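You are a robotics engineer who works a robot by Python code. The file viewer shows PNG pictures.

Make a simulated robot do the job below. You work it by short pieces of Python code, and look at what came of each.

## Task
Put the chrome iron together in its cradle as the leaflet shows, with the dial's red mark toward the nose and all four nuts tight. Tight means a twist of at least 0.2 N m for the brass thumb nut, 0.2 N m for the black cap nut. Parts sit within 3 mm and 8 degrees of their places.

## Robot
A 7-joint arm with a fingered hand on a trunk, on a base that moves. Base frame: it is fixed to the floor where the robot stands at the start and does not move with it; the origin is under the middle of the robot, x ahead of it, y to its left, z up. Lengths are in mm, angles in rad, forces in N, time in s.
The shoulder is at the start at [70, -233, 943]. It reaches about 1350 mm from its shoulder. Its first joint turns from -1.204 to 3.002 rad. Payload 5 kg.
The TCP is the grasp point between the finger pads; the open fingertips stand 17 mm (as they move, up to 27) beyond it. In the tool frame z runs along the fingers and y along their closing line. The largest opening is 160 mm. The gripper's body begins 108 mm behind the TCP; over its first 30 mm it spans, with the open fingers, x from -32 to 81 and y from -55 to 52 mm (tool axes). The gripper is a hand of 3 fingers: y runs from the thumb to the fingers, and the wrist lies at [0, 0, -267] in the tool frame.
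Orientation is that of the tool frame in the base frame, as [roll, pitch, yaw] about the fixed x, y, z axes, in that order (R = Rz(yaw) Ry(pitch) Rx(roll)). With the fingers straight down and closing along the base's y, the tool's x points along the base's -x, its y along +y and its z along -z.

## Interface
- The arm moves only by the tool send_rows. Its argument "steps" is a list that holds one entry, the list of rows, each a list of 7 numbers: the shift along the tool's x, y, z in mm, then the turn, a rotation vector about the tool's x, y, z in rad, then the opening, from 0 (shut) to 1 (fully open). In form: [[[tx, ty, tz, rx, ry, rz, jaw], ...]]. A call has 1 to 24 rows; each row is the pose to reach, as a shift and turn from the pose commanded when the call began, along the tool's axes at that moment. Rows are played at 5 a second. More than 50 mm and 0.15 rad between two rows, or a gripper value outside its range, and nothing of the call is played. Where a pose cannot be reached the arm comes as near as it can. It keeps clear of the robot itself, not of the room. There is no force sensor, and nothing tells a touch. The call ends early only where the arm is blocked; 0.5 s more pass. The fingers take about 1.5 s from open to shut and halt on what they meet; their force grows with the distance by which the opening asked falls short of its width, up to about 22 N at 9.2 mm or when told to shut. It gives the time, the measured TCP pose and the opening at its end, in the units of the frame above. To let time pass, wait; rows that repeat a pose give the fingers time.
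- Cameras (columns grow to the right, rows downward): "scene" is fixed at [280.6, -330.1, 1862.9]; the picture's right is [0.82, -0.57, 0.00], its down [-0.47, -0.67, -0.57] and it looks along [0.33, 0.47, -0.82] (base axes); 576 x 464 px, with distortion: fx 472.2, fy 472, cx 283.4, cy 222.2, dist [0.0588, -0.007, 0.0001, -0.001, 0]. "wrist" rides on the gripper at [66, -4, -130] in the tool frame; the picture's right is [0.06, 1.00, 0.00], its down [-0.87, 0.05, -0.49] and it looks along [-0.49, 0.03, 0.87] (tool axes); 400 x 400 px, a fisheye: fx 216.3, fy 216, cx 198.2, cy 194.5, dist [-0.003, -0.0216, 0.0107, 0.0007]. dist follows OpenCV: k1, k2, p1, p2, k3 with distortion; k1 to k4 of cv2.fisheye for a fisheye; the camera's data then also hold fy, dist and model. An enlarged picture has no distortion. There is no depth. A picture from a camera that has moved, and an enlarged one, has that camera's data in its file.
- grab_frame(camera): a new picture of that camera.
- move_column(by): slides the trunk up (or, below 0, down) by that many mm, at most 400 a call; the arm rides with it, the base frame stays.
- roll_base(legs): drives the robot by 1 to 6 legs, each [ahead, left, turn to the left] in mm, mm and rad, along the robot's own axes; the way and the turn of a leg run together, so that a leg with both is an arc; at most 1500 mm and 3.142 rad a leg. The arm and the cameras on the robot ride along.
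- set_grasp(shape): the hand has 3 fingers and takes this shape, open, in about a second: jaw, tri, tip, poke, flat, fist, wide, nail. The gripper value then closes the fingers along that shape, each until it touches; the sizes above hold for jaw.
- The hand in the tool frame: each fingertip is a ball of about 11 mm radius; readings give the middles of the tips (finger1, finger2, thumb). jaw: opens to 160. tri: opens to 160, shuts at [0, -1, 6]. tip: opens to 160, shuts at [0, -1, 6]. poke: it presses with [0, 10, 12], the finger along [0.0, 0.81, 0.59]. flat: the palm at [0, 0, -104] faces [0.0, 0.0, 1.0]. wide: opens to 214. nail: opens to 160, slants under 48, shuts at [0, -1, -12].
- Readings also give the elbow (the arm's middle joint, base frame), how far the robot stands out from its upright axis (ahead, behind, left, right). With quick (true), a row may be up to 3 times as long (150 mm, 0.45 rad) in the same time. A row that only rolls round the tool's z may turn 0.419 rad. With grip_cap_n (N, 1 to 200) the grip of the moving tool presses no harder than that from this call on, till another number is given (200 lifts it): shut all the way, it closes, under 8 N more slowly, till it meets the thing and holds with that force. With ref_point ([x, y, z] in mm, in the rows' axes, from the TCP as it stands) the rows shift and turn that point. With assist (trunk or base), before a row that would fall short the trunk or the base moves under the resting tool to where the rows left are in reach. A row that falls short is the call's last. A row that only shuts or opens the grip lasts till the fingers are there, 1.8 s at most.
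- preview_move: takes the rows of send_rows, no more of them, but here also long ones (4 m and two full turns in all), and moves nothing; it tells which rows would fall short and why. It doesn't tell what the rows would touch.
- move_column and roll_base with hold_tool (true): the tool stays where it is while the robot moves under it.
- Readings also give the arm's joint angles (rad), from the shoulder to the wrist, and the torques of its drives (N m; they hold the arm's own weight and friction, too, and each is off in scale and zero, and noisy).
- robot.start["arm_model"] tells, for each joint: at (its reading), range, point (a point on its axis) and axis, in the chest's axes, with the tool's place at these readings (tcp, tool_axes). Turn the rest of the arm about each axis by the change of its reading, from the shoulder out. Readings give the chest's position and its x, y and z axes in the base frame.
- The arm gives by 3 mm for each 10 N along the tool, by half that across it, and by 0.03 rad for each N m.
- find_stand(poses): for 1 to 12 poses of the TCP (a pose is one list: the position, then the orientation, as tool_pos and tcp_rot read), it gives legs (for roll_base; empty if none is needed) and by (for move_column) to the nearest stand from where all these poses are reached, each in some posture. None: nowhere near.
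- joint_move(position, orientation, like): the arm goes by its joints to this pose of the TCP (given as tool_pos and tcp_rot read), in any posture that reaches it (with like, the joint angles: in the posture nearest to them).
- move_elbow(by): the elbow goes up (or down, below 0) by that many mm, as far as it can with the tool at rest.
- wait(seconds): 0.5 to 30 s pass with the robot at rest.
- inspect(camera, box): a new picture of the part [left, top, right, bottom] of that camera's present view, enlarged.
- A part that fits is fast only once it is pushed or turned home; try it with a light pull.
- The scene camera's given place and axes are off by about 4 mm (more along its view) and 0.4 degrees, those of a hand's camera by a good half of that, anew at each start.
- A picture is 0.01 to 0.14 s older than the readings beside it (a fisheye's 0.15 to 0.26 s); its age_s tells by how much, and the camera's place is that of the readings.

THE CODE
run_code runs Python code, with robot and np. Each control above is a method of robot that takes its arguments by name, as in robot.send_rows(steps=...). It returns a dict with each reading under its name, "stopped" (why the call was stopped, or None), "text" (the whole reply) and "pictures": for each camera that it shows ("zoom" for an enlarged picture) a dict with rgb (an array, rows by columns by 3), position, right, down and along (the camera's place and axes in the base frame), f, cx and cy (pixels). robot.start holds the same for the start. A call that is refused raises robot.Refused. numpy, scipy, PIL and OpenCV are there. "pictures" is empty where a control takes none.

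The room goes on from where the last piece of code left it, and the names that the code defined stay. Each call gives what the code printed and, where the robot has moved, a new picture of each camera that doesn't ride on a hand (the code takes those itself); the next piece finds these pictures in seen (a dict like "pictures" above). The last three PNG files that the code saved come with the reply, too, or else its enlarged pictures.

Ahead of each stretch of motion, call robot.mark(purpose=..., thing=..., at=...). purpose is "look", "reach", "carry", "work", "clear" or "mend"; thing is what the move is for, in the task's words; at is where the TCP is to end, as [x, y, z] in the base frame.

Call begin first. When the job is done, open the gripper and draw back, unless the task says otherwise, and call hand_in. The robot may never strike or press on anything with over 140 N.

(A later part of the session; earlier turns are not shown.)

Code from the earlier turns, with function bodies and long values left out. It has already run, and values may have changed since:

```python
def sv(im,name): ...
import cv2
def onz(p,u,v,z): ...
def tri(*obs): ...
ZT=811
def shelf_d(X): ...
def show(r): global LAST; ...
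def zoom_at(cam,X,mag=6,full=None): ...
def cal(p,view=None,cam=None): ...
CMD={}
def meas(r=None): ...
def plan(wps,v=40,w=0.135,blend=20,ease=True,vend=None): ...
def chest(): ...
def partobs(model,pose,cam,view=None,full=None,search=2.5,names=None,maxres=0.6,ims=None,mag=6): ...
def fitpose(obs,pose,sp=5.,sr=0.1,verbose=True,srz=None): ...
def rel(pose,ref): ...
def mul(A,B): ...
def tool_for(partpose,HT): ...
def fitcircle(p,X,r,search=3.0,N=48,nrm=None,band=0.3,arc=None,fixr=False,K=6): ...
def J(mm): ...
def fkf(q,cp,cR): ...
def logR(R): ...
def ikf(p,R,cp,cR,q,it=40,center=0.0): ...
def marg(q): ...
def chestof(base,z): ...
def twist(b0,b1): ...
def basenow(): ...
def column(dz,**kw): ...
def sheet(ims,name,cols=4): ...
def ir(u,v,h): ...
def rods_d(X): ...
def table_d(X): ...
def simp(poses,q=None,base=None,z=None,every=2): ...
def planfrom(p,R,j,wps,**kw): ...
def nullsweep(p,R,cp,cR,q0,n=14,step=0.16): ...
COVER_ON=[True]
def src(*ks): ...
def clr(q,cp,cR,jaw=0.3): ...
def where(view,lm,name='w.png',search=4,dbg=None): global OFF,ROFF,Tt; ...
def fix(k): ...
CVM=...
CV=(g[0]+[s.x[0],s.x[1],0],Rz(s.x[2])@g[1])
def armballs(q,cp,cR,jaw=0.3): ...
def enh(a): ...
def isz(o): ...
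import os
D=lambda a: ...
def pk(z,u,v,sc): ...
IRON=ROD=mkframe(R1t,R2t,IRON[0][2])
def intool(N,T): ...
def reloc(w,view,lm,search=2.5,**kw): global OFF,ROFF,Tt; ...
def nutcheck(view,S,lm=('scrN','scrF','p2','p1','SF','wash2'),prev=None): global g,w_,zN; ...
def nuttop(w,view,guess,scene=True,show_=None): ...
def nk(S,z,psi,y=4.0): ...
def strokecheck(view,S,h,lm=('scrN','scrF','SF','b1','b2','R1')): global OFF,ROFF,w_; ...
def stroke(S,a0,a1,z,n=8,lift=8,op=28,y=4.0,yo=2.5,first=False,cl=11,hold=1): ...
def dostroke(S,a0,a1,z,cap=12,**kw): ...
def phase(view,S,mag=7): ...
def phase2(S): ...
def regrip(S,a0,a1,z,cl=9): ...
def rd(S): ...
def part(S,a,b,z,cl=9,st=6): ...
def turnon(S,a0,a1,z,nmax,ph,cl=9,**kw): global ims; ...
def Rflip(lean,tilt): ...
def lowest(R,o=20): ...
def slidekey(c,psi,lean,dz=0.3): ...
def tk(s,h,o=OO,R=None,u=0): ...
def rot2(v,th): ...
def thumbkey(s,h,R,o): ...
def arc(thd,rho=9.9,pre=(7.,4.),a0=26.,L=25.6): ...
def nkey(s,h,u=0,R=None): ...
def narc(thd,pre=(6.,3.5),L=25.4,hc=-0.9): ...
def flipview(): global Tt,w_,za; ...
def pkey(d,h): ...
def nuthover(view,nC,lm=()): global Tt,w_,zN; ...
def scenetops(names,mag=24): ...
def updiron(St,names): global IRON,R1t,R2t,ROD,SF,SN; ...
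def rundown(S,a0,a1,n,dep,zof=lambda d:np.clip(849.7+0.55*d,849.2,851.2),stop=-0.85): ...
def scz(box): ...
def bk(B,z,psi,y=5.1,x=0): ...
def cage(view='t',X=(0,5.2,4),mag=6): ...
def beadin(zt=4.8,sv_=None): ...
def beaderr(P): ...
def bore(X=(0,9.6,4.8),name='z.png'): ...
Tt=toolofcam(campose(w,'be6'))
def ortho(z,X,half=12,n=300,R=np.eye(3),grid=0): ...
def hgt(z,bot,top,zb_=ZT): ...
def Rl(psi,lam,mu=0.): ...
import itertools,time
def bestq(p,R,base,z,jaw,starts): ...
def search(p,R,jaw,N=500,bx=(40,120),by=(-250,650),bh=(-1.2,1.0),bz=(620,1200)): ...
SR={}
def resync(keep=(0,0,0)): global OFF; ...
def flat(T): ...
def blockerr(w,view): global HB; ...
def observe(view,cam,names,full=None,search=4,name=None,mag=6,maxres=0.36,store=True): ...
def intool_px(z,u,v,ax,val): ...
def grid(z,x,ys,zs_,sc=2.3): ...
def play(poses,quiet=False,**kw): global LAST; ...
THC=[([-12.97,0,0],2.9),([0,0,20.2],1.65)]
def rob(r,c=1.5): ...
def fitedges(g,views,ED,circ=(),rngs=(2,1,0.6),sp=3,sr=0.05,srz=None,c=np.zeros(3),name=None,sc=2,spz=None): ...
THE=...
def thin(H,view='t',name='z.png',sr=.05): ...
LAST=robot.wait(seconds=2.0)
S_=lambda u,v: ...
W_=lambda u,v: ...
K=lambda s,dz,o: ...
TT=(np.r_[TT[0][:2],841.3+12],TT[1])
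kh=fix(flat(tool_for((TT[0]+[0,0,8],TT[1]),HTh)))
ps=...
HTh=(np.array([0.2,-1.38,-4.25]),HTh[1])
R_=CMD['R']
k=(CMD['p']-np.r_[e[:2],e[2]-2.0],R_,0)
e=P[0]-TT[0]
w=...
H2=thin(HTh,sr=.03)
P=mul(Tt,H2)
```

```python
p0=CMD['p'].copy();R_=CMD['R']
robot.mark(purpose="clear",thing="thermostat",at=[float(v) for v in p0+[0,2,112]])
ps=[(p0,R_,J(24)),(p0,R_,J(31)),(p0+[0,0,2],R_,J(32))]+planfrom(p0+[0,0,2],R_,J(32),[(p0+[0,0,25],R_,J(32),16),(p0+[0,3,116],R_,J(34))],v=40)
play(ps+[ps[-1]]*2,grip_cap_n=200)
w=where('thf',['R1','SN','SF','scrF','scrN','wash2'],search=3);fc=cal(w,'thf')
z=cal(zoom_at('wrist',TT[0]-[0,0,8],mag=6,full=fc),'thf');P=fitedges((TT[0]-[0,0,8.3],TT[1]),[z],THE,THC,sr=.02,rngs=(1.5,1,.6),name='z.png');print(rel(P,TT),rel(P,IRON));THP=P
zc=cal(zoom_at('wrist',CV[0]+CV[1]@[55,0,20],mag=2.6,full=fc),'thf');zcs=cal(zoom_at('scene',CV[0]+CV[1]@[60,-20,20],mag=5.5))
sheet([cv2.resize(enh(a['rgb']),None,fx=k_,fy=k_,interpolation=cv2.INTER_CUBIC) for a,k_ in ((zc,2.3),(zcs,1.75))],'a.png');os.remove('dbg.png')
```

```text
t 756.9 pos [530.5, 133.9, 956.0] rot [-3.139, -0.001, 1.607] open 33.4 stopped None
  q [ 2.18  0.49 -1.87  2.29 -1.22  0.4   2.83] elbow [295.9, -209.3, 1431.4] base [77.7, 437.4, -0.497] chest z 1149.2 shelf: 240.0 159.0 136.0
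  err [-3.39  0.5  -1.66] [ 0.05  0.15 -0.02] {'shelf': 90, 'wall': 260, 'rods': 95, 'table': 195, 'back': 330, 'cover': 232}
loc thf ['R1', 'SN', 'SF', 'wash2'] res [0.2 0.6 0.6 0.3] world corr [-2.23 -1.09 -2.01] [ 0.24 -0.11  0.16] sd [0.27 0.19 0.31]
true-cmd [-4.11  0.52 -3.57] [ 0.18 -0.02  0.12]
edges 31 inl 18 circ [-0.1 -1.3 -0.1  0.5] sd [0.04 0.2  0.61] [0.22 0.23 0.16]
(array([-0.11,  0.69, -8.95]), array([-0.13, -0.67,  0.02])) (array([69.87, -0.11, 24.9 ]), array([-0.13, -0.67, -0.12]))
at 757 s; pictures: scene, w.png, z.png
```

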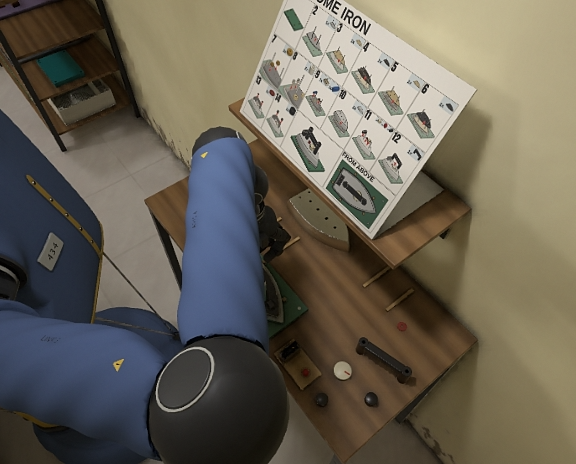

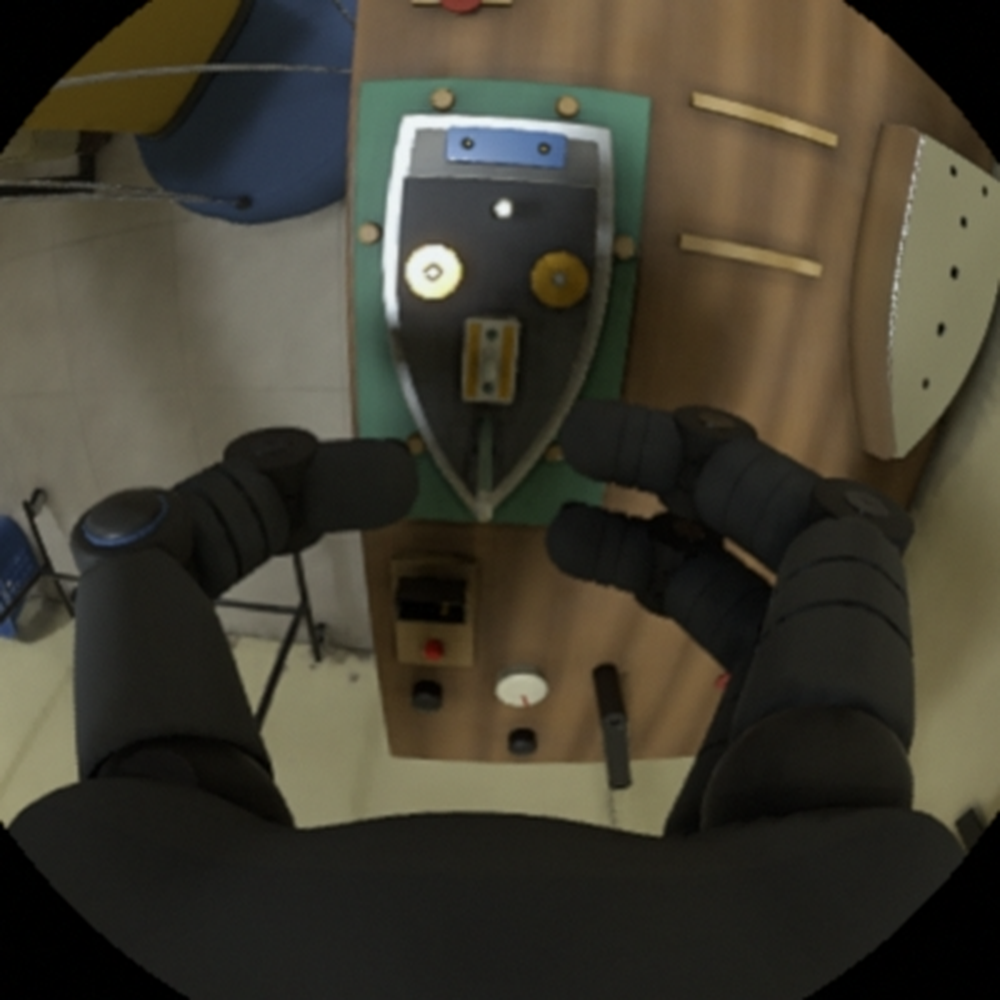

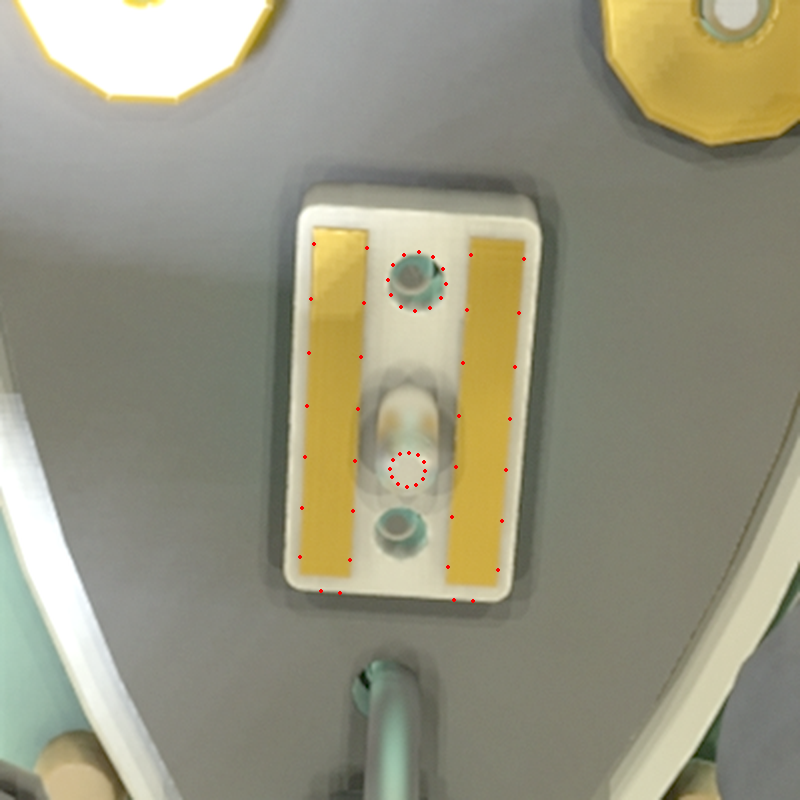

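```python
zc=cal(zoom_at('wrist',CV[0]+CV[1]@[55,-20,20],mag=2.6,full=fc),'thf')
sv(cv2.resize(enh(zc['rgb']),None,fx=2.6,fy=2.6,interpolation=cv2.INTER_CUBIC),'a.png');sv(cv2.resize(enh(zcs['rgb']),None,fx=2.6,fy=2.6,interpolation=cv2.INTER_CUBIC),'b.png')
ims=[];ob=partobs(CVM,CV,'scene',None,None,search=2.5,ims=ims,mag=20)+partobs(CVM,CV,'wrist','thf',w,search=2.5,ims=ims);P=fitpose(ob,CV,sr=.005);print(rel(P,CV));sheet(ims,'c.png',7)
```

```text
fit n 11 res [2.3 1.7 0.6 0.3 0.4 0.9 1.2 1.4 2.4 2.7 2.1] sd [0.18 0.19 0.35] [0.06 0.17 0.04]
(array([-0.68,  0.16, -1.02]), array([-0.49,  0.19,  0.1 ]))
at 757 s; pictures: a.png, b.png, c.png
```

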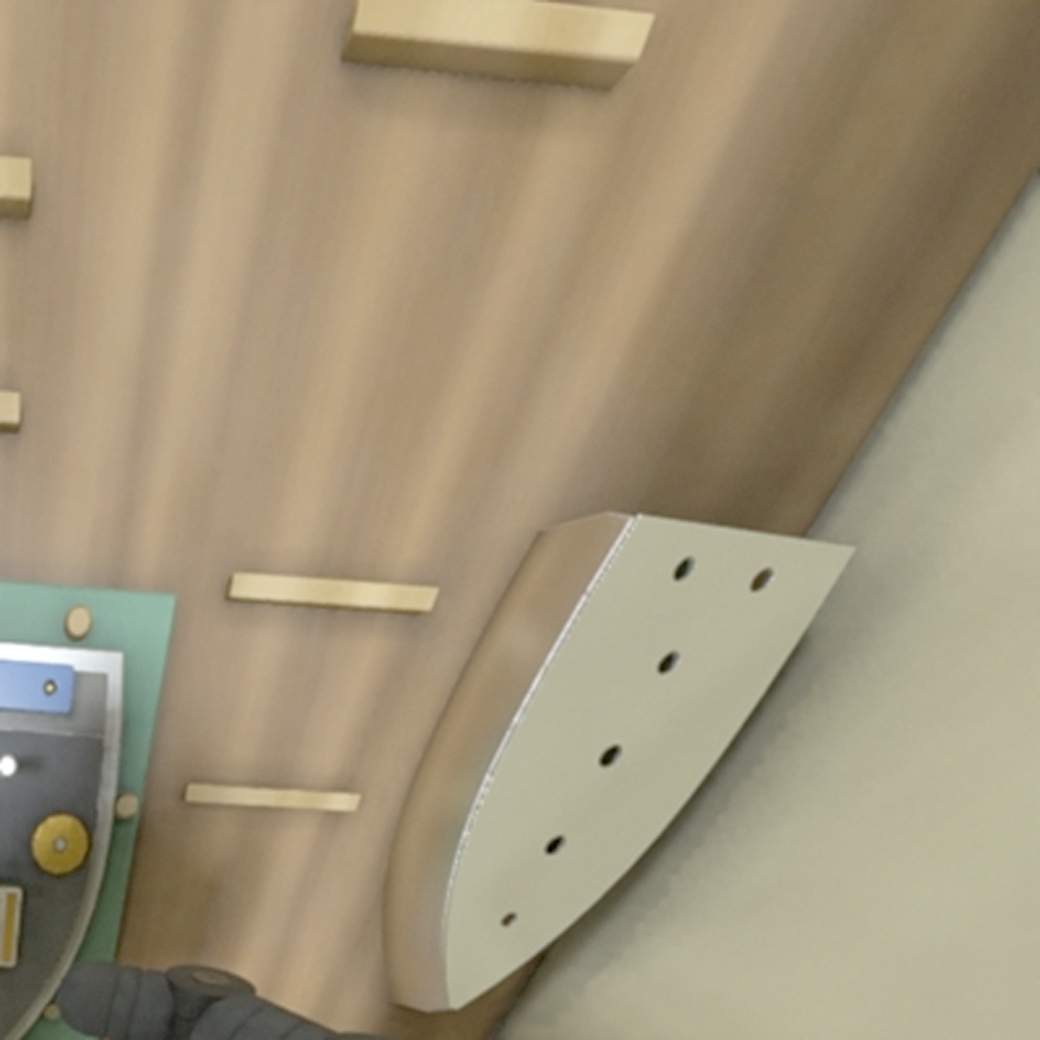

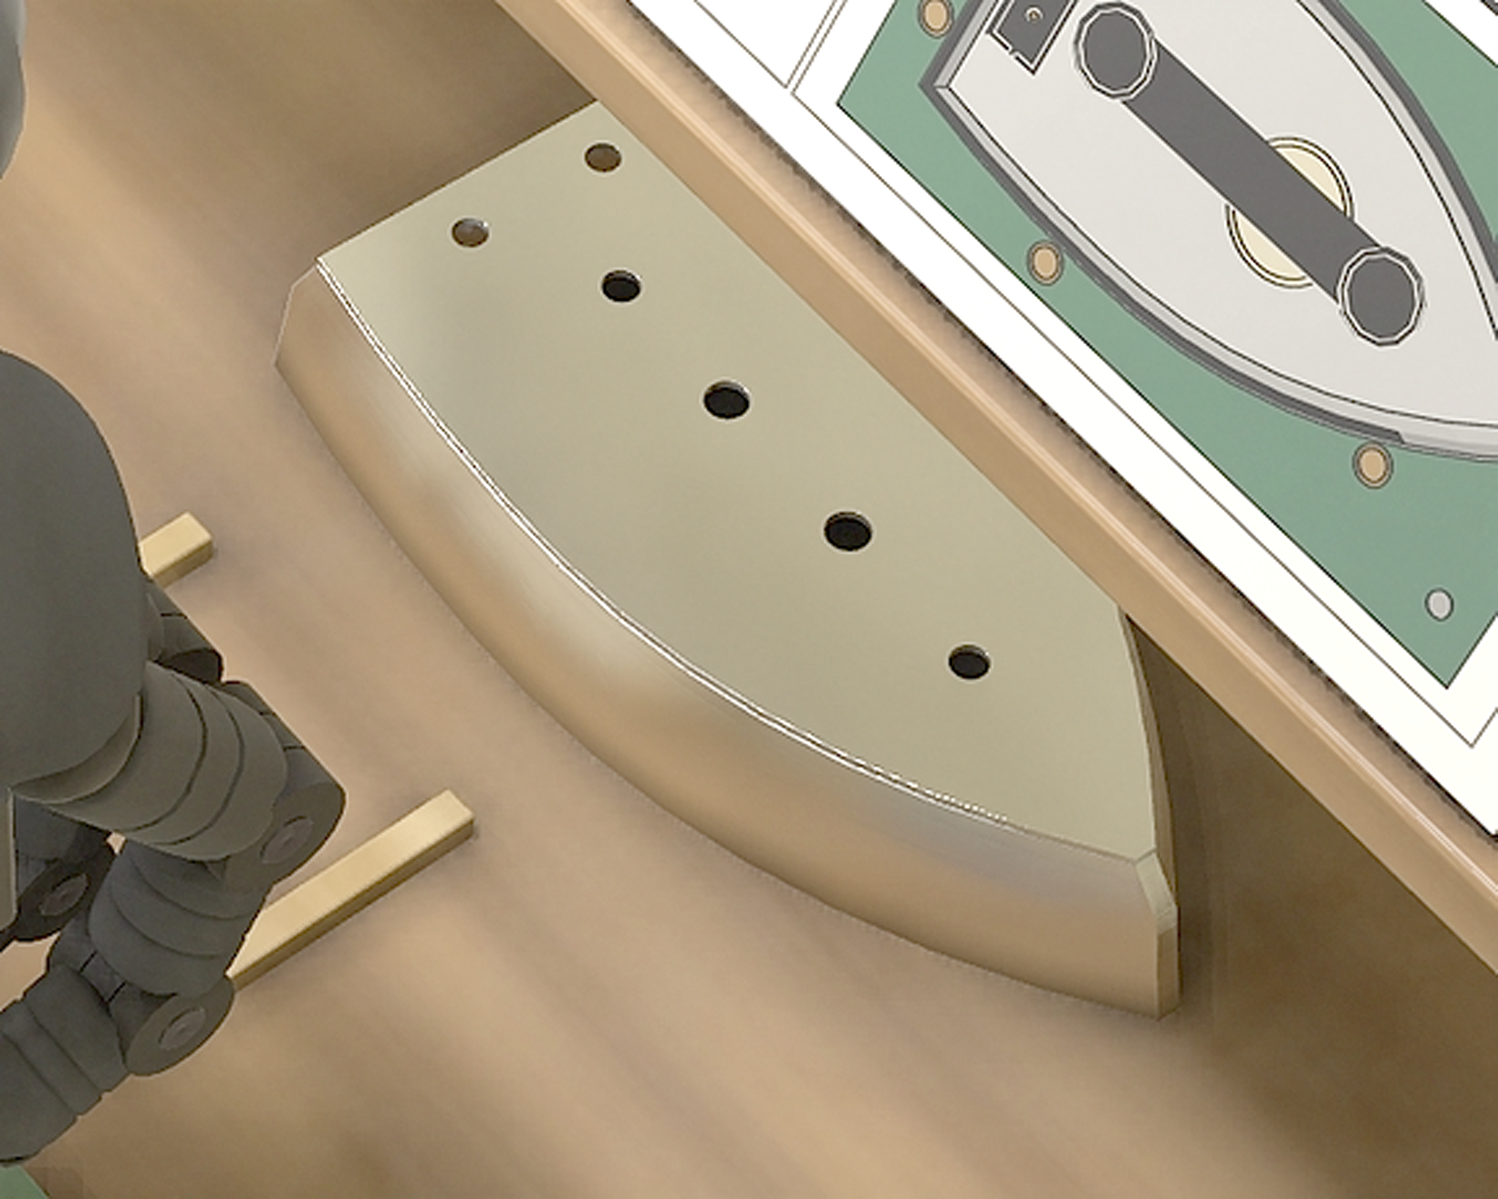

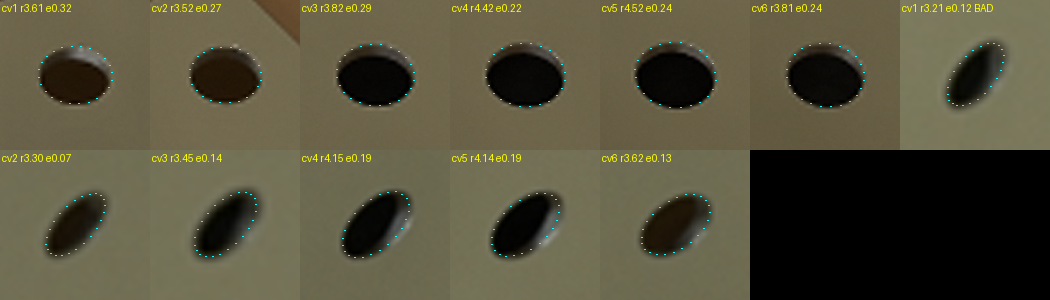

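```python
S_=lambda u,v:pk(zcs,u,v,2.6);W_=lambda u,v:pk(zc,u,v,2.6);L_=lambda X:(CV[1].T@(X-CV[0])).round(1)
for n,a,b in (('bot',(275,362),(540,532)),('knee',(293,290),(610,512)),('top',(317,260),(637,513)),('nose bot',(1158,1018),(395,1000)),('nose top',(1135,862),(447,1008))):
    X,e=tri(S_(*a),W_(*b));print(n,L_(X),e)
print('outline',[L_(onz(*S_(*a),ZT)) for a in ((275,362),(330,462),(380,530),(500,665),(620,775),(800,888),(1000,975),(1158,1018),(1178,1005))])
print('top outline',[L_(onz(*S_(*a),ZT+38)) for a in ((317,260),(430,420),(560,563),(700,680),(850,762),(1000,822),(1135,862),(1155,850))])
print('nose knee',[L_(onz(*S_(1158,930),ZT+h)) for h in(24,27,30)])
print('sticks',onz(*S_(213,552),ZT),onz(*S_(474,830),ZT),onz(*S_(190,514),ZT+7.3),onz(*S_(449,791),ZT+7.3))
print('wall',[onz(*W_(*a),ZT).round(1) for a in ((1039,172),(920,350),(808,533),(540,965),(497,1039))])
```

```text
bot [-45.4 -48.3   0.6] [0.45, 0.45]
knee [-42.1 -46.8  27.3] [0.3, 0.3]
top [-40.4 -42.3  34.4] [0.23, 0.23]
nose bot [168.5  -1.   -0.9] [0.4, 0.4]
nose top [156.5  -2.6  36.3] [0.76, 0.76]
outline [array([-46.2, -47.7,   0. ]), array([-20.4, -53. ,   0. ]), array([ -1.7, -54.5,   0. ]), array([ 36.9, -54.3,   0. ]), array([ 69.9, -50.7,   0. ]), array([109.2, -38.4,   0. ]), array([145.3, -19.8,   0. ]), array([169.1,  -1.9,   0. ]), array([169.1,   2.9,   0. ])]
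top outline [array([-38.5, -43.9,  38. ]), array([  4.6, -48.5,  38. ]), array([ 44.9, -48.2,  38. ]), array([ 80.6, -42.8,  38. ]), array([110.4, -31.5,  38. ]), array([136.2, -17.3,  38. ]), array([156.7,  -2.8,  38. ]), array([156.8,   1.8,  38. ])]
nose knee [array([164.4,  -1.6,  24. ]), array([165.6,  -3.1,  27. ]), array([166.9,  -4.6,  30. ])]
sticks [708.76 281.99 799.62] [712.61 202.02 799.62] [707.26 287.59 806.92] [710.88 207.99 806.92]
wall [array([854.7, 411.3, 799.6]), array([854.1, 372.9, 799.6]), array([857.7, 323.4, 799.6]), array([869.6, 130.5, 799.6]), array([874.7,  78.5, 799.6])]
at 757 s; pictures: none, as the robot has not moved
```

```python
from scipy.optimize import minimize
COVER_ON[0]=False
def clrf(q,cp,cR,jaw):
    X,r=armballs(q,cp,cR,jaw)
    return np.r_[shelf_d(X)-r,(rods_d(X)-r),(table_d(X)-r+15)[:-8],X[:,0]-r+297-np.clip(X[:,1]-300,0,900)*0.12-20,100*marg(q)+10]
def optstand(keys,q0,b0,bx=(40,120),bz=(615,1250),fixb=None,it=80):
    n=len(keys)
    def un(x): return x[:3]*[100,100,1],x[3]*100,x[4:-1].reshape(n,7),x[-1]*10
    def eq(x):
        b,z,Q,s=un(x);cp,cR=chestof(b,z);o=[]
        for (p,R,j),q in zip(keys,Q):
            pp,RR=fkf(q,cp,cR)[:2];o+=[(pp-p)/100,logR(RR@R.T)]
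        return np.concatenate(o)
    def iq(x):
        b,z,Q,s=un(x);cp,cR=chestof(b,z);return np.concatenate([(clrf(q,cp,cR,j)-s)/100 for (p,R,j),q in zip(keys,Q)])
    x0=np.r_[b0[0]/100,b0[1]/100,b0[2],b0[3]/100,np.tile(q0,n) if np.ndim(q0)==1 else np.ravel(q0),0]
    bd=[(bx[0]/100,bx[1]/100),(-3,7),(-1.3,1.2),(bz[0]/100,bz[1]/100)] if fixb is None else [(b0[0]/100,)*2,(b0[1]/100,)*2,(b0[2],)*2,(bz[0]/100,bz[1]/100)]
    r=minimize(lambda x:-x[-1]*.1,x0,constraints=[dict(type='eq',fun=eq),dict(type='ineq',fun=iq)],bounds=bd+[(None,None)]*(7*n+1),method='SLSQP',options=dict(maxiter=it,ftol=1e-4))
    b,z,Q,s=un(r.x);return (s if abs(eq(r.x)).max()<.01 else -99),b,z,Q
t0=time.time()
for psi in (90,-90):
  for lam in (26,30,34):
    best=[]
    for a in SR[psi][:5]:
        s,b,z,Q=optstand([(np.array([768,232,822.]),Rl(psi,lam),.75)],a[3],np.r_[a[1],a[2]]);best.append((round(s,1),b.round(2),round(z),Q[0]))
    best.sort(key=lambda a:-a[0]);print(psi,lam,time.time()-t0)
    for a in best[:2]: print('  ',a,clr(a[3],*chestof(a[1],a[2]),.75),fkf(a[3],*chestof(a[1],a[2]))[2][3].round())
```

```text
90 26 0.7273976802825928
   (np.float64(14.5), array([110.4 , 420.31,  -0.95]), 615, array([ 2.55, -0.21, -2.16,  1.16,  0.67,  1.44, -2.48])) {'shelf': 14, 'wall': 11, 'rods': 71, 'table': 50, 'back': 271} [ 268.   57. 1054.]
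   (np.float64(14.5), array([111.5 , 610.37,  -0.71]), 632, array([ 2.52,  0.06, -2.52,  1.22,  0.72,  1.49, -2.61])) {'shelf': 14, 'wall': 10, 'rods': 71, 'table': 49, 'back': 305} [ 270.  148. 1071.]
90 30 1.4914500713348389
   (np.float64(23.2), array([110.07, 423.97,  -0.88]), 615, array([ 2.53, -0.13, -2.19,  1.22,  0.64,  1.4 , -2.5 ])) {'shelf': 23, 'wall': 13, 'rods': 74, 'table': 47, 'back': 280} [ 267.   28. 1055.]
   (np.float64(23.2), array([115.1 , 605.92,  -0.74]), 640, array([ 2.48,  0.08, -2.43,  1.23,  0.63,  1.49, -2.68])) {'shelf': 22, 'wall': 10, 'rods': 65, 'table': 47, 'back': 303} [ 265.  123. 1066.]
90 34 2.366081714630127
   (np.float64(33.1), array([107.1 , 431.52,  -0.79]), 615, array([ 2.51, -0.03, -2.23,  1.28,  0.63,  1.36, -2.5 ])) {'shelf': 33, 'wall': 12, 'rods': 78, 'table': 44, 'back': 292} [ 269.    2. 1054.]
   (np.float64(33.1), array([117.8 , 602.4 ,  -0.78]), 644, array([ 2.43,  0.09, -2.33,  1.23,  0.53,  1.49, -2.74])) {'shelf': 32, 'wall': 11, 'rods': 57, 'table': 45, 'back': 298} [ 260.   98. 1052.]
-90 26 3.5476791858673096
   (np.float64(14.5), array([ 41.67, -72.82,   1.2 ]), 620, array([ 2.69, -0.1 ,  2.51,  1.52, -1.34,  1.54, -0.73])) {'shelf': 15, 'wall': 8, 'rods': 112, 'table': 49, 'back': 523} [ 349.  173. 1112.]
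   (np.float64(14.5), array([  47.56, -215.44,    1.14]), 642, array([ 2.51, -0.21,  2.52,  1.31, -0.96,  1.75, -0.34])) {'shelf': 14, 'wall': 6, 'rods': 74, 'table': 50, 'back': 525} [ 347.  109. 1071.]
-90 30 4.30383038520813
   (np.float64(23.0), array([ 40.  , -27.68,   1.2 ]), 615, array([ 2.68, -0.13,  2.44,  1.58, -1.34,  1.51, -0.8 ])) {'shelf': 23, 'wall': 7, 'rods': 125, 'table': 47, 'back': 517} [ 336.  225. 1105.]
   (np.float64(23.0), array([ 40.  , -27.68,   1.2 ]), 615, array([ 2.68, -0.13,  2.44,  1.58, -1.34,  1.51, -0.8 ])) {'shelf': 23, 'wall': 7, 'rods': 125, 'table': 47, 'back': 517} [ 336.  225. 1105.]
-90 34 5.402230739593506
   (np.float64(24.5), array([40.  , 52.12,  1.2 ]), 615, array([ 2.76, -0.11,  2.42,  1.7 , -1.3 ,  1.38, -0.77])) {'shelf': 24, 'wall': 7, 'rods': 151, 'table': 44, 'back': 515} [ 330.  264. 1126.]
   (np.float64(20.1), array([ 40.91, 424.54,   1.2 ]), 615, array([ 2.87, -0.13,  1.74,  1.99, -0.6 ,  1.04, -0.73])) {'shelf': 20, 'wall': 7, 'rods': 158, 'table': 44, 'back': 490} [ 309.  563. 1155.]
at 757 s; pictures: none, as the robot has not moved
```

```python
ps0=92.2
def ballkey(X,R,L): return np.array(X,float)-R@np.array(L,float)
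Rp=Rl(90.5,42);Rg=Rl(90.5,30)
kp0=ballkey([793,218,848],Rp,[-15,26,6]);print(kp0)
keys=[(kp0,Rp,.2),(kp0-[22,0,0],Rp,.2),(np.array([768,232,822.]),Rg,.75),(np.array([690,232,842.]),Rl(91,30),.68),(np.array([600,215,900.]),Rl(92,30),.68),(np.array([529,166,950.]),Rl(92.2,30),.68),(np.array([529,166,842.]),Rl(92.2,30),.68)]
q0=np.array([2.53,-0.13,-2.19,1.22,0.64,1.4,-2.5]);b0=np.array([110,424,-.88,615.])
for k in keys:
    s,b,z,Q=optstand([k],q0,b0,fixb=True,bz=(615,615));print(k[0].round(),round(s),Q[0],clr(Q[0],*chestof(b,z),k[2]),int(100*marg(Q[0]).min()),fkf(Q[0],*chestof(b,z))[2][3].round())
```

```text
[766.94 224.91 862.5 ]
[767. 225. 862.] 16 [ 2.38 -0.05 -2.01  1.18  0.63  1.44 -2.43] {'shelf': 15, 'wall': 23, 'rods': 91, 'table': 78, 'back': 283} 21 [ 274.  -44. 1009.]
[745. 225. 862.] 16 [ 2.41 -0.01 -2.03  1.24  0.63  1.41 -2.43] {'shelf': 15, 'wall': 45, 'rods': 96, 'table': 78, 'back': 276} 24 [ 252.  -49. 1022.]
[768. 232. 822.] 23 [ 2.52 -0.13 -2.18  1.22  0.61  1.41 -2.52] {'shelf': 23, 'wall': 11, 'rods': 73, 'table': 47, 'back': 281} 13 [ 269.   28. 1054.]
[690. 232. 842.] 3 [ 2.63 -0.03 -2.21  1.4   0.71  1.36 -2.47] {'shelf': 3, 'wall': 89, 'rods': 71, 'table': 67, 'back': 259} 23 [ 197.   26. 1093.]
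[600. 215. 900.] 11 [ 2.65  0.18 -1.95  1.54 -0.05  1.45 -2.99] {'shelf': 17, 'wall': 179, 'rods': 10, 'table': 125, 'back': 229} 0 [  98.  -31. 1102.]
[529. 166. 950.] 42 [ 2.65  0.23 -2.1   1.47  1.15  1.58 -1.96] {'shelf': 95, 'wall': 252, 'rods': 85, 'table': 175, 'back': 222} 31 [  78.  -53. 1096.]
[529. 166. 842.] 10 [ 2.73  0.3  -2.11  1.76  0.1   1.38 -2.99] {'shelf': 98, 'wall': 252, 'rods': 9, 'table': 67, 'back': 205} 0 [  22.  -46. 1108.]
at 757 s; pictures: none, as the robot has not moved
```

```python
def clrf(q,cp,cR,jaw):
    X,r=armballs(q,cp,cR,jaw)
    return np.r_[shelf_d(X)-r,(rods_d(X)-r)[:-12],(table_d(X)-r+15)[:-8],X[:,0]-r+297-np.clip(X[:,1]-300,0,900)*0.12-20,100*marg(q)+10]
LG=33
Rp=Rl(90.5,50);kp0=ballkey([793,218,848],Rp,[-15,26,6])
keys=[(kp0,Rp,.2),(np.array([768,232,819.]),Rl(90.5,LG),.75),(np.array([690,232,830.]),Rl(70,LG),.68),(np.array([529,166,950.]),Rl(92.2,LG),.68),(np.array([529,166,845.]),Rl(92.2,LG),.68)]
for zc_ in (615,680,750,820,900):
  for b0 in ([110,424,-.88],[115,600,-.74],[100,250,-.9]):
    s,b,z,Q=optstand(keys,q0,np.r_[b0,zc_],bz=(zc_,zc_),it=120);print(zc_,round(s,1),b.round(2),[int(clrf(q,*chestof(b,z),k[2]).min()) for q,k in zip(Q,keys)],Q[1],Q[4])
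```

```text
615 27.6 [119.99 501.65  -0.93] [29, 27, 27, 27, 27] [ 2.44 -0.08 -2.13  1.19  0.48  1.48 -2.69] [ 2.71  0.21 -2.39  1.62  0.96  1.43 -2.46]
615 17.2 [  40.   -300.      0.19] [17, 17, 17, 21, 17] [ 2.53 -0.19 -2.45  1.08  0.27  1.03 -2.08] [ 2.9  -0.05 -2.31  1.61  0.27  0.83 -1.96]
615 27.6 [120.   500.3   -0.94] [36, 27, 27, 29, 27] [ 2.45 -0.08 -2.1   1.2   0.34  1.48 -2.81] [ 2.71  0.2  -2.39  1.62  0.99  1.43 -2.44]
680 25.8 [ 40.   440.84  -0.75] [35, 25, 25, 36, 25] [ 2.43 -0.1  -2.33  1.19  0.64  1.33 -2.56] [ 2.73  0.24 -2.41  1.75  0.44  1.27 -2.84]
680 -53.0 [119.78 697.73  -1.13] [-53, -39, 26, -52, 33] [ 2.   -0.3  -1.82  0.6   1.05  2.09 -2.17] [ 2.31  0.14 -2.19  1.25  1.15  1.77 -2.34]
680 -25.3 [  40.   -300.     -0.01] [15, -25, -21, -25, 4] [ 2.01 -0.61 -2.92 -0.06  1.66  1.07 -0.74] [ 2.99 -0.31 -2.43  1.58  0.73  0.67 -1.77]
750 17.4 [ 40.   493.25  -0.87] [22, 17, 27, 33, 17] [ 2.35 -0.19 -2.33  1.16  0.58  1.33 -2.71] [ 2.67  0.12 -2.49  1.72  0.57  1.23 -2.93]
750 -55.2 [ 40.   700.    -0.91] [-55, -34, -1, 35, 0] [ 1.86 -0.2  -1.82  0.51  1.21  2.19 -2.  ] [ 2.4   0.11 -2.67  1.27  1.39  1.48 -2.35]
750 -5.7 [  40.   -300.     -0.12] [4, -5, -4, 17, 8] [ 2.4  -0.42 -2.14  1.04 -0.04  0.94 -2.4 ] [ 2.86 -0.28 -2.17  1.64  0.38  0.64 -2.02]
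820 9.5 [ 40.   538.87  -0.96] [9, 9, 19, 23, 9] [ 2.28 -0.26 -2.35  1.12  0.52  1.32 -2.85] [ 2.6  -0.01 -2.57  1.68  0.66  1.18 -3.01]
820 -51.2 [ 40.   573.39  -1.13] [-51, -51, 2, 0, -8] [ 1.76 -0.53 -1.61  0.51  1.41  2.37 -1.71] [ 2.56 -0.29 -2.75  1.43  1.35  1.12 -2.59]
820 9.5 [ 40.   538.72  -0.96] [17, 9, 9, 12, 9] [ 2.28 -0.26 -2.35  1.12  0.53  1.32 -2.85] [ 2.6  -0.01 -2.57  1.68  0.66  1.18 -3.01]
900 -50.2 [ 40.   409.93  -0.23] [-21, -50, -37, -50, -42] [ 2.36  0.5  -2.35  1.78 -0.4   0.84 -3.32] [ 2.93  0.33 -3.09  2.26  0.33  0.81 -3.17]
900 -37.1 [ 40.   345.27  -0.5 ] [-36, -37, 0, -24, -37] [ 2.46 -0.09 -2.63  1.62  0.5   0.85 -2.8 ] [ 1.35  0.25 -0.6   2.07 -1.94  0.42 -3.47]
900 -51.3 [ 40.   341.01  -0.15] [-30, -51, -35, -42, -48] [ 2.3   0.56 -2.2   1.83 -0.55  0.74 -3.29] [ 2.97  0.2  -3.15  2.33  0.49  0.71 -3.05]
at 757 s; pictures: none, as the robot has not moved
```

```python
B1_=np.array([100,460,-0.88]);ZL=622
pre=(np.array([560,200,1000.]),Rl(50,45))
p0=CMD['p']
wps=[(p0+[3,8,12],Rl(-178,0),J(110)),(p0+[8,20,24],Rl(-88,5),J(60)),(p0+[18,42,36],Rl(-10,22),J(35)),pre+(J(30),)]
ps=plan(wps,v=40,w=0.36);print(len(ps));q=simp(ps,every=3)
b0=basenow()
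for s in np.linspace(0,1,4)[1:]:
    b=b0+(B1_-b0)*s;q,e=ikf(*pre,*chestof(b,1149),q,it=25);print('base',b,q,e.round(1),clr(q,*chestof(b,1149),.2),int(100*marg(q).min()))
for z_ in np.linspace(1149,ZL,12)[1:]:
    q,e=ikf(*pre,*chestof(B1_,z_),q,it=25);print('col',z_.round(),q,e.round(1),clr(q,*chestof(B1_,z_),.2),int(100*marg(q).min()),fkf(q,*chestof(B1_,z_))[2][3].round())
qpre=q
Rp=Rl(75,50);kp0=ballkey([793,218,848],Rp,[-15,26,6])
psi_=planfrom(*pre,J(30),[(np.r_[600,205,965],Rl(50,50),None),(np.r_[665,215,885],Rl(58,52),None),(kp0+[0,0,10],Rp,None),(kp0,Rp,None),(kp0-[22,0,0],Rp,None),(np.r_[768,226,866],Rl(88,48),J(125)),(np.r_[768,232,819],Rl(90.5,LG),None),(np.r_[768,232,829],Rl(90.5,LG),J(108)),(np.r_[690,232,830],Rl(70,LG),None),(np.r_[670,225,900],Rl(62,LG),None),(np.r_[600,200,955],Rl(80,LG),None),(np.r_[529,166,955],Rl(92.2,LG),None),(np.r_[529,166,845],Rl(92.2,LG),None)],v=40)
simp(psi_,q=qpre,base=B1_,z=ZL,every=1)
```

```text
17
0 [534. 134. 959.] [ 2.18  0.48 -1.87  2.28 -1.22  0.4   2.64] {'shelf': 83, 'wall': 254, 'rods': 93, 'table': 197, 'back': 330, 'm': 23} [ 298. -211. 1432.]
3 [536. 140. 967.] [ 2.22  0.47 -1.9   2.27 -1.18  0.42  1.59] {'shelf': 88, 'wall': 279, 'rods': 84, 'table': 205, 'back': 329, 'm': 24} [ 296. -200. 1450.]
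6 [539. 147. 975.] [ 2.27  0.41 -1.93  2.26 -1.17  0.46  0.55] {'shelf': 81, 'wall': 264, 'rods': 92, 'table': 213, 'back': 332, 'm': 25} [ 304. -172. 1477.]
9 [543. 157. 983.] [ 2.34  0.35 -1.95  2.29 -1.14  0.4  -0.42] {'shelf': 72, 'wall': 245, 'rods': 113, 'table': 219, 'back': 333, 'm': 22} [ 307. -136. 1511.]
12 [551. 173. 993.] [ 2.38  0.39 -1.93  2.45 -1.06  0.1  -1.31] {'shelf': 76, 'wall': 281, 'rods': 105, 'table': 223, 'back': 324, 'm': 6} [ 277. -145. 1524.]
15 [559. 196. 999.] [ 2.14  0.83 -1.9   2.5  -0.68 -0.03 -2.6 ] {'shelf': 98, 'wall': 274, 'rods': 95, 'table': 213, 'back': 286, 'm': 1} [ 154. -314. 1354.]
16 [ 560.  200. 1000.] [ 2.08  0.87 -1.89  2.46 -0.6   0.05 -2.83] {'shelf': 90, 'wall': 266, 'rods': 100, 'table': 213, 'back': 281, 'm': 5} [ 139. -328. 1326.]
worst {'shelf': 68, 'wall': 242, 'rods': 84, 'table': 197, 'back': 281, 'm': -1}
base [ 85.13 444.93  -0.62] [ 2.04  0.75 -1.87  2.39 -0.56  0.1  -2.88] 0.0 {'shelf': 90, 'wall': 265, 'rods': 100, 'table': 213, 'back': 254} 11
base [ 92.57 452.47  -0.75] [ 2.02  0.63 -1.85  2.34 -0.52  0.14 -2.92] 0.0 {'shelf': 90, 'wall': 265, 'rods': 100, 'table': 213, 'back': 233} 8
base [100.   460.    -0.88] [ 2.    0.52 -1.83  2.28 -0.5   0.18 -2.96] 0.0 {'shelf': 90, 'wall': 265, 'rods': 100, 'table': 213, 'back': 213} 4
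col 1101.0 [ 2.06  0.53 -1.78  2.27 -0.51  0.26 -2.9 ] 0.0 {'shelf': 90, 'wall': 265, 'rods': 100, 'table': 213, 'back': 208} 10 [  54. -247. 1331.]
col 1053.0 [ 2.11  0.54 -1.74  2.25 -0.52  0.33 -2.85] 0.0 {'shelf': 90, 'wall': 265, 'rods': 100, 'table': 213, 'back': 204} 15 [  40. -238. 1307.]
col 1005.0 [ 2.16  0.55 -1.7   2.22 -0.54  0.41 -2.81] 0.0 {'shelf': 90, 'wall': 265, 'rods': 100, 'table': 213, 'back': 200} 19 [  27. -228. 1281.]
col 957.0 [ 2.21  0.55 -1.66  2.18 -0.55  0.49 -2.77] 0.0 {'shelf': 90, 'wall': 265, 'rods': 100, 'table': 213, 'back': 197} 23 [  15. -218. 1253.]
col 909.0 [ 2.25  0.56 -1.62  2.13 -0.56  0.56 -2.74] 0.0 {'shelf': 90, 'wall': 265, 'rods': 100, 'table': 213, 'back': 194} 26 [   6. -207. 1223.]
col 862.0 [ 2.3   0.55 -1.59  2.07 -0.57  0.64 -2.71] 0.0 {'shelf': 90, 'wall': 265, 'rods': 100, 'table': 213, 'back': 192} 28 [  -2. -196. 1193.]
col 814.0 [ 2.34  0.55 -1.57  2.01 -0.59  0.71 -2.7 ] 0.0 {'shelf': 90, 'wall': 265, 'rods': 100, 'table': 213, 'back': 191} 30 [  -7. -183. 1162.]
col 766.0 [ 2.38  0.53 -1.55  1.94 -0.61  0.79 -2.69] 0.0 {'shelf': 90, 'wall': 265, 'rods': 100, 'table': 213, 'back': 190} 31 [ -10. -170. 1131.]
col 718.0 [ 2.42  0.52 -1.53  1.86 -0.63  0.86 -2.69] 0.0 {'shelf': 90, 'wall': 265, 'rods': 100, 'table': 213, 'back': 190} 31 [ -12. -154. 1100.]
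col 670.0 [ 2.46  0.49 -1.52  1.78 -0.65  0.94 -2.69] 0.0 {'shelf': 90, 'wall': 265, 'rods': 100, 'table': 213, 'back': 190} 31 [ -12. -137. 1071.]
col 622.0 [ 2.51  0.47 -1.53  1.68 -0.67  1.01 -2.7 ] 0.0 {'shelf': 90, 'wall': 265, 'rods': 100, 'table': 213, 'back': 191} 29 [ -10. -116. 1042.]
0 [575. 202. 987.] [ 2.47  0.46 -1.51  1.7  -0.64  0.96 -2.69] {'shelf': 92, 'wall': 251, 'rods': 86, 'table': 198, 'back': 194, 'm': 31} [   1. -129. 1029.]
1 [604. 206. 960.] [ 2.4   0.45 -1.5   1.73 -0.59  0.88 -2.68] {'shelf': 83, 'wall': 223, 'rods': 54, 'table': 168, 'back': 201, 'm': 31} [  24. -147. 1008.]
2 [629. 209. 929.] [ 2.34  0.42 -1.51  1.73 -0.55  0.86 -2.73] {'shelf': 74, 'wall': 195, 'rods': 31, 'table': 137, 'back': 209, 'm': 27} [  51. -156.  993.]
3 [654. 213. 898.] [ 2.3   0.39 -1.54  1.72 -0.52  0.85 -2.78] {'shelf': 82, 'wall': 167, 'rods': 34, 'table': 105, 'back': 217, 'm': 22} [  79. -162.  978.]
4 [687. 218. 883.] [ 2.27  0.32 -1.57  1.64 -0.49  0.91 -2.86] {'shelf': 64, 'wall': 128, 'rods': 66, 'table': 90, 'back': 229, 'm': 13} [ 119. -153.  974.]
5 [727. 224. 878.] [ 2.26  0.23 -1.61  1.5  -0.47  1.03 -2.97] {'shelf': 32, 'wall': 82, 'rods': 101, 'table': 86, 'back': 244, 'm': 3} [ 168. -128.  976.]
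6 [763. 229. 872.] [ 2.26  0.13 -1.66  1.36 -0.44  1.15 -3.06] {'shelf': 23, 'wall': 40, 'rods': 94, 'table': 80, 'back': 258, 'm': -5} [215. -99. 977.]
7 [752. 229. 863.] [ 2.25  0.14 -1.66  1.38 -0.43  1.16 -3.07] {'shelf': 31, 'wall': 49, 'rods': 90, 'table': 72, 'back': 256, 'm': -6} [ 210. -105.  975.]
8 [752. 229. 864.] [ 2.26  0.12 -1.68  1.35 -0.42  1.21 -3.1 ] {'shelf': 24, 'wall': 41, 'rods': 91, 'table': 73, 'back': 259, 'm': -10} [217. -97. 978.]
9 [757. 228. 865.] [ 2.27  0.09 -1.7   1.3  -0.41  1.28 -3.14] {'shelf': 14, 'wall': 30, 'rods': 91, 'table': 74, 'back': 262, 'm': -13} [229. -86. 980.]
10 [762. 227. 865.] [ 2.27  0.06 -1.73  1.26 -0.39  1.34 -3.18] {'shelf': 7, 'wall': 21, 'rods': 89, 'table': 75, 'back': 266, 'm': -17} [242. -73. 982.]
11 [767. 226. 865.] [ 2.28  0.03 -1.76  1.21 -0.37  1.41 -3.21] {'shelf': 3, 'wall': 15, 'rods': 86, 'table': 76, 'back': 270, 'm': -20} [254. -60. 985.]
12 [768. 228. 847.] [ 2.34 -0.01 -1.85  1.2  -0.35  1.43 -3.26] {'shelf': 0, 'wall': 13, 'rods': 79, 'table': 63, 'back': 270, 'm': -25} [ 257.  -28. 1008.]
13 [768. 231. 825.] [ 2.42 -0.06 -1.94  1.22 -0.34  1.44 -3.3 ] {'shelf': 0, 'wall': 12, 'rods': 74, 'table': 47, 'back': 271, 'm': -29} [ 258.   11. 1034.]
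14 [764. 232. 828.] [ 2.45 -0.06 -1.95  1.23 -0.35  1.43 -3.3 ] {'shelf': -8, 'wall': 16, 'rods': 80, 'table': 51, 'back': 269, 'm': -29} [ 251.   19. 1043.]
15 [737. 232. 829.] [ 2.46  0.02 -1.9   1.35 -0.41  1.31 -3.22] {'shelf': 1, 'wall': 46, 'rods': 89, 'table': 52, 'back': 257, 'm': -21} [ 213.   -5. 1053.]
16 [708. 232. 830.] [ 2.47  0.11 -1.84  1.48 -0.47  1.19 -3.11] {'shelf': 22, 'wall': 80, 'rods': 85, 'table': 53, 'back': 245, 'm': -10} [ 173.  -31. 1058.]
17 [686. 230. 845.] [ 2.49  0.16 -1.8   1.54 -0.52  1.13 -3.02] {'shelf': 17, 'wall': 106, 'rods': 65, 'table': 68, 'back': 235, 'm': -1} [ 141.  -42. 1064.]
18 [675. 227. 883.] [ 2.53  0.18 -1.78  1.53 -0.56  1.14 -2.96] {'shelf': 12, 'wall': 121, 'rods': 56, 'table': 106, 'back': 229, 'm': 4} [ 121.  -36. 1076.]
19 [653. 219. 913.] [ 2.56  0.2  -1.79  1.5  -0.55  1.22 -3.  ] {'shelf': 26, 'wall': 141, 'rods': 44, 'table': 136, 'back': 224, 'm': 0} [ 103.  -32. 1084.]
20 [623. 208. 937.] [ 2.59  0.22 -1.82  1.48 -0.52  1.35 -3.1 ] {'shelf': 38, 'wall': 165, 'rods': 44, 'table': 160, 'back': 219, 'm': -9} [  88.  -28. 1091.]
21 [592. 196. 954.] [ 2.62  0.24 -1.86  1.46 -0.48  1.46 -3.19] {'shelf': 53, 'wall': 193, 'rods': 63, 'table': 177, 'back': 214, 'm': -18} [  71.  -25. 1097.]
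22 [556. 179. 955.] [ 2.64  0.28 -1.9   1.49 -0.43  1.54 -3.27] {'shelf': 76, 'wall': 227, 'rods': 83, 'table': 178, 'back': 206, 'm': -26} [  47.  -29. 1099.]
23 [530. 166. 944.] [ 2.65  0.31 -1.94  1.54 -0.36  1.57 -3.3 ] {'shelf': 92, 'wall': 251, 'rods': 79, 'table': 167, 'back': 201, 'm': -29} [  28.  -35. 1098.]
24 [529. 166. 905.] [ 2.63  0.33 -1.95  1.61 -0.34  1.51 -3.3 ] {'shelf': 90, 'wall': 252, 'rods': 61, 'table': 128, 'back': 200, 'm': -29} [  25.  -47. 1091.]
25 [529. 166. 865.] [ 2.62  0.34 -1.97  1.68 -0.32  1.44 -3.3 ] {'shelf': 94, 'wall': 252, 'rods': 27, 'table': 88, 'back': 199, 'm': -29} [  25.  -58. 1084.]
26 [529. 166. 845.] [ 2.61  0.34 -1.98  1.71 -0.31  1.41 -3.3 ] {'shelf': 100, 'wall': 252, 'rods': 9, 'table': 68, 'back': 200, 'm': -29} [  25.  -62. 1081.]
worst {'shelf': -8, 'wall': 12, 'rods': 9, 'table': 47, 'back': 194, 'm': -29}
at 757 s; pictures: none, as the robot has not moved
```

```python
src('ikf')
cpL,cRL=chestof(B1_,ZL)
NS=nullsweep(*pre,cpL,cRL,qpre,n=24,step=0.1)
NS.sort(key=lambda q:q[4])
for q in NS[::2]:
    print(q,clr(q,cpL,cRL,.2),int(100*marg(q).min()),fkf(q,cpL,cRL)[2][3].round(),fkf(q,cpL,cRL)[2][4].round());simp(psi_,q=q,base=B1_,z=ZL,every=0)
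```

```text
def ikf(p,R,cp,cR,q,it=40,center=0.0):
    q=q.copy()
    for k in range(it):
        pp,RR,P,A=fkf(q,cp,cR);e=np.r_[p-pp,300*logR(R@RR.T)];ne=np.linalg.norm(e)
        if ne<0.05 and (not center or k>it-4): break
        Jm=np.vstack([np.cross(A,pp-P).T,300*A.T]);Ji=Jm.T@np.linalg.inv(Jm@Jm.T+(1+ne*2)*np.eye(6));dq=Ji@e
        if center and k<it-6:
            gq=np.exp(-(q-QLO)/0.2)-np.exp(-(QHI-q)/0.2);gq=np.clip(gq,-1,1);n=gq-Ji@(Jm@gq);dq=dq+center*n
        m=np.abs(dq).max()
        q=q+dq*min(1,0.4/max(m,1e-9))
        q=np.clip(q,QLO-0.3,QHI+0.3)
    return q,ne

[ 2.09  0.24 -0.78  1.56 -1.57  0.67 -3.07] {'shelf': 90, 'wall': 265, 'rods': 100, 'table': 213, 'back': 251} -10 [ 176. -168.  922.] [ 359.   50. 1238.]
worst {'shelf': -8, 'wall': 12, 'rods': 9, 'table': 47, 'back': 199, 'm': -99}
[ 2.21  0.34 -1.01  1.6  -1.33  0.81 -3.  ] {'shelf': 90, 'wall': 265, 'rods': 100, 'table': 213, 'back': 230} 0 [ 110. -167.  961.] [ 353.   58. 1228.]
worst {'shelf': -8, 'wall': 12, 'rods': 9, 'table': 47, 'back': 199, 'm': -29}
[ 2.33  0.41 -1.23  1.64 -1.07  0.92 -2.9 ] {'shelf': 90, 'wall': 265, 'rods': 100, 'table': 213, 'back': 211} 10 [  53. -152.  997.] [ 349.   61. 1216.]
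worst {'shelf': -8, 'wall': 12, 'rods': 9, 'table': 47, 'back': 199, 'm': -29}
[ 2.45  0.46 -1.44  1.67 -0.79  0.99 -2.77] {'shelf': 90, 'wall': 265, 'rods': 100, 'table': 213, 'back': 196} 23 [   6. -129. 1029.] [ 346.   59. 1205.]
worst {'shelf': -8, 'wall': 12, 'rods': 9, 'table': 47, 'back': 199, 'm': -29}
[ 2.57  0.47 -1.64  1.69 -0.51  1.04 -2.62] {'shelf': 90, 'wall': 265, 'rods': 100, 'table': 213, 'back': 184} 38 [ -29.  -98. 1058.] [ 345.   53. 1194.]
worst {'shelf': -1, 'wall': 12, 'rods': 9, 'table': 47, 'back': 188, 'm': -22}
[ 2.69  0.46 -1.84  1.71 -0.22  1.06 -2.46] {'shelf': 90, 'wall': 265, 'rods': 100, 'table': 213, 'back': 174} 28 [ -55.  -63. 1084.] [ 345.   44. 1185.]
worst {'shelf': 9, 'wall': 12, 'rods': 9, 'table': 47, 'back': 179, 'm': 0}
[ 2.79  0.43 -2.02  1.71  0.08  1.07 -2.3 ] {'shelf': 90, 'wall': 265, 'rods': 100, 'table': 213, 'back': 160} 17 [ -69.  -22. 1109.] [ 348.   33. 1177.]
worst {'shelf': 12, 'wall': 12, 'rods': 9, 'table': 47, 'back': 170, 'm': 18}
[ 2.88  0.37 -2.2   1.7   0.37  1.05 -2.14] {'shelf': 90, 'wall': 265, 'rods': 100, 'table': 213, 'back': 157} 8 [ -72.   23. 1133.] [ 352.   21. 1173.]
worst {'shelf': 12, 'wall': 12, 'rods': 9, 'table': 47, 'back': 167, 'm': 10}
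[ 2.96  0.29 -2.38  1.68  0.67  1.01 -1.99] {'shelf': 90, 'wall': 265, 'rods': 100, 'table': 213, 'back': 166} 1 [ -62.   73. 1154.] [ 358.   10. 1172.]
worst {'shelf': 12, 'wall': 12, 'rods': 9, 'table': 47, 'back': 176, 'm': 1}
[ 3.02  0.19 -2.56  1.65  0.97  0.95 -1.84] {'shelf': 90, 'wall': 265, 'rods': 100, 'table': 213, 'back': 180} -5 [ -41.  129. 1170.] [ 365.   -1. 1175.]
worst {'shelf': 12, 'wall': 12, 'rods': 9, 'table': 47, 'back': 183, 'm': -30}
at 757 s; pictures: none, as the robot has not moved
```

```python
robot.mark(purpose="reach",thing="chrome cover",at=[float(v) for v in kp0])
r=show(robot.set_grasp(shape='jaw'));CMD['jaw']=1.0
p0=CMD['p'];mid=(np.array([568,190,1003.]),Rl(10,28))
ps=plan([(p0+[3,8,16],Rl(-178,0),J(110)),(p0+[12,22,30],Rl(-88,4),J(60)),mid+(J(30),)],v=40,w=0.36);print(len(ps));simp(ps,every=0)
play(ps+[ps[-1]],quick=True)
pm=meas()[0]
r=show(robot.roll_base(legs=[twist(basenow(),B1_)],hold_tool=True));print(meas()[0]-pm,clr(np.array(r['joint angles']),*chest()))
```

```text
t 757.8 pos [530.3, 134.2, 956.0] rot [-3.138, -0.001, 1.607] open 152.9 stopped None
  q [ 2.18  0.49 -1.87  2.29 -1.22  0.4   2.83] elbow [295.9, -209.3, 1431.4] base [77.7, 437.4, -0.497] chest z 1149.2 shelf: 240.0 159.0 136.0
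15
worst {'shelf': 63, 'wall': 239, 'rods': 87, 'table': 197, 'back': 314, 'm': 3}
t 761.6 pos [566.4, 189.7, 1002.3] rot [3.141, -0.491, 0.173] open 29.4 stopped None
  q [ 2.33  0.51 -1.91  2.49 -0.95 -0.04 -1.81] elbow [244.6, -193.0, 1489.7] base [77.7, 437.4, -0.497] chest z 1148.3 shelf: 319.0 241.0 141.0
  err [-1.6 -0.3 -0.7] [-0.01 -0.14 -0.1 ] {'shelf': 80, 'wall': 284, 'rods': 107, 'table': 229, 'back': 315}
t 765.7 pos [563.4, 184.7, 1002.5] rot [-3.14, -0.488, 0.161] open 30.4 stopped None
  q [ 2.25  0.26 -1.8   2.34 -0.84  0.01 -2.02] elbow [156.4, -147.8, 1492.7] base [102.2, 457.7, -0.893] chest z 1148.9 shelf: 324.0 245.0 146.0
[-3.  -5.   0.2] {'shelf': 84, 'wall': 288, 'rods': 106, 'table': 229, 'back': 241}
at 766 s; pictures: scene
```

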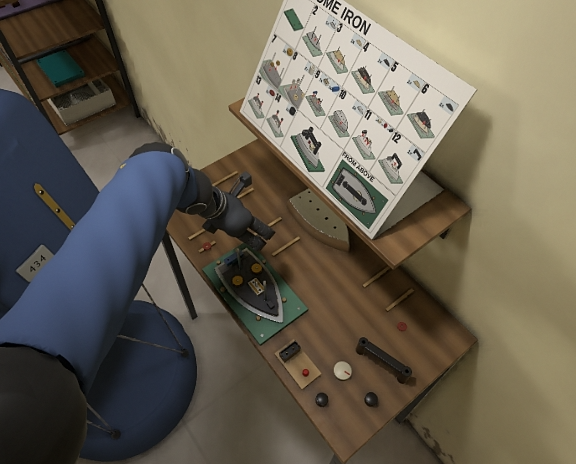

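```python
St=scenetops(['R1','R2','SN','SF']);updiron(St,['R1','R2','SN','SF'])
X=ir(69.87,-0.1,45.3);zs=cal(zoom_at('scene',X,mag=24));f=fitcircle(zs,X,1.65,search=1.5,band=.15);SHT=onz(zs,*f['uv'],X[2]);print('shaft',IRON[1].T@(SHT-IRON[0]),f['r'],f['res'])
pm=meas()[0]
r=column(-300,hold_tool=True);print(meas()[0]-pm,clr(np.array(r['joint angles']),*chest()))
if not r['stopped']:
    r=column(ZL-r['chest position'][2],hold_tool=True);print(meas()[0]-pm,clr(np.array(r['joint angles']),*chest()),r['trunk travel left (down, up)'])
```

```text
R1 [-0.16  0.16] r 2.02 e 0.34
R2 [0.02 0.02] r 2.06 e 0.39
SN [ 0.04 -0.11] r 1.99 e 0.18
SF [-0.06  0.14] r 1.98 e 0.23
turn 0.11421858225530905 shift [-0.04  0.05]
shaft [70.65 -0.58 45.3 ] 1.626022832360653 0.27727106253868944
t 770.8 pos [563.0, 184.9, 1002.5] rot [-3.14, -0.488, 0.161] open 30.4 stopped None
  q [ 2.56  0.37 -1.6   2.03 -0.95  0.59 -2.13] elbow [20.9, -76.0, 1297.7] base [102.2, 457.7, -0.891] chest z 848.9 shelf: 336.0 245.0 143.0
[-0.4  0.2  0. ] {'shelf': 83, 'wall': 287, 'rods': 108, 'table': 231, 'back': 202}
t 774.8 pos [563.4, 184.8, 1002.0] rot [-3.14, -0.488, 0.161] open 30.4 stopped None
  q [ 2.79  0.28 -1.67  1.58 -1.11  0.98 -2.42] elbow [-5.0, 34.3, 1140.5] base [102.2, 457.7, -0.891] chest z 622.2 shelf: 325.0 246.0 145.0
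[ 0.   0.1 -0.5] {'shelf': 85, 'wall': 289, 'rods': 107, 'table': 230, 'back': 192} [-13.0, 927.0]
at 775 s; pictures: scene, a.png
```

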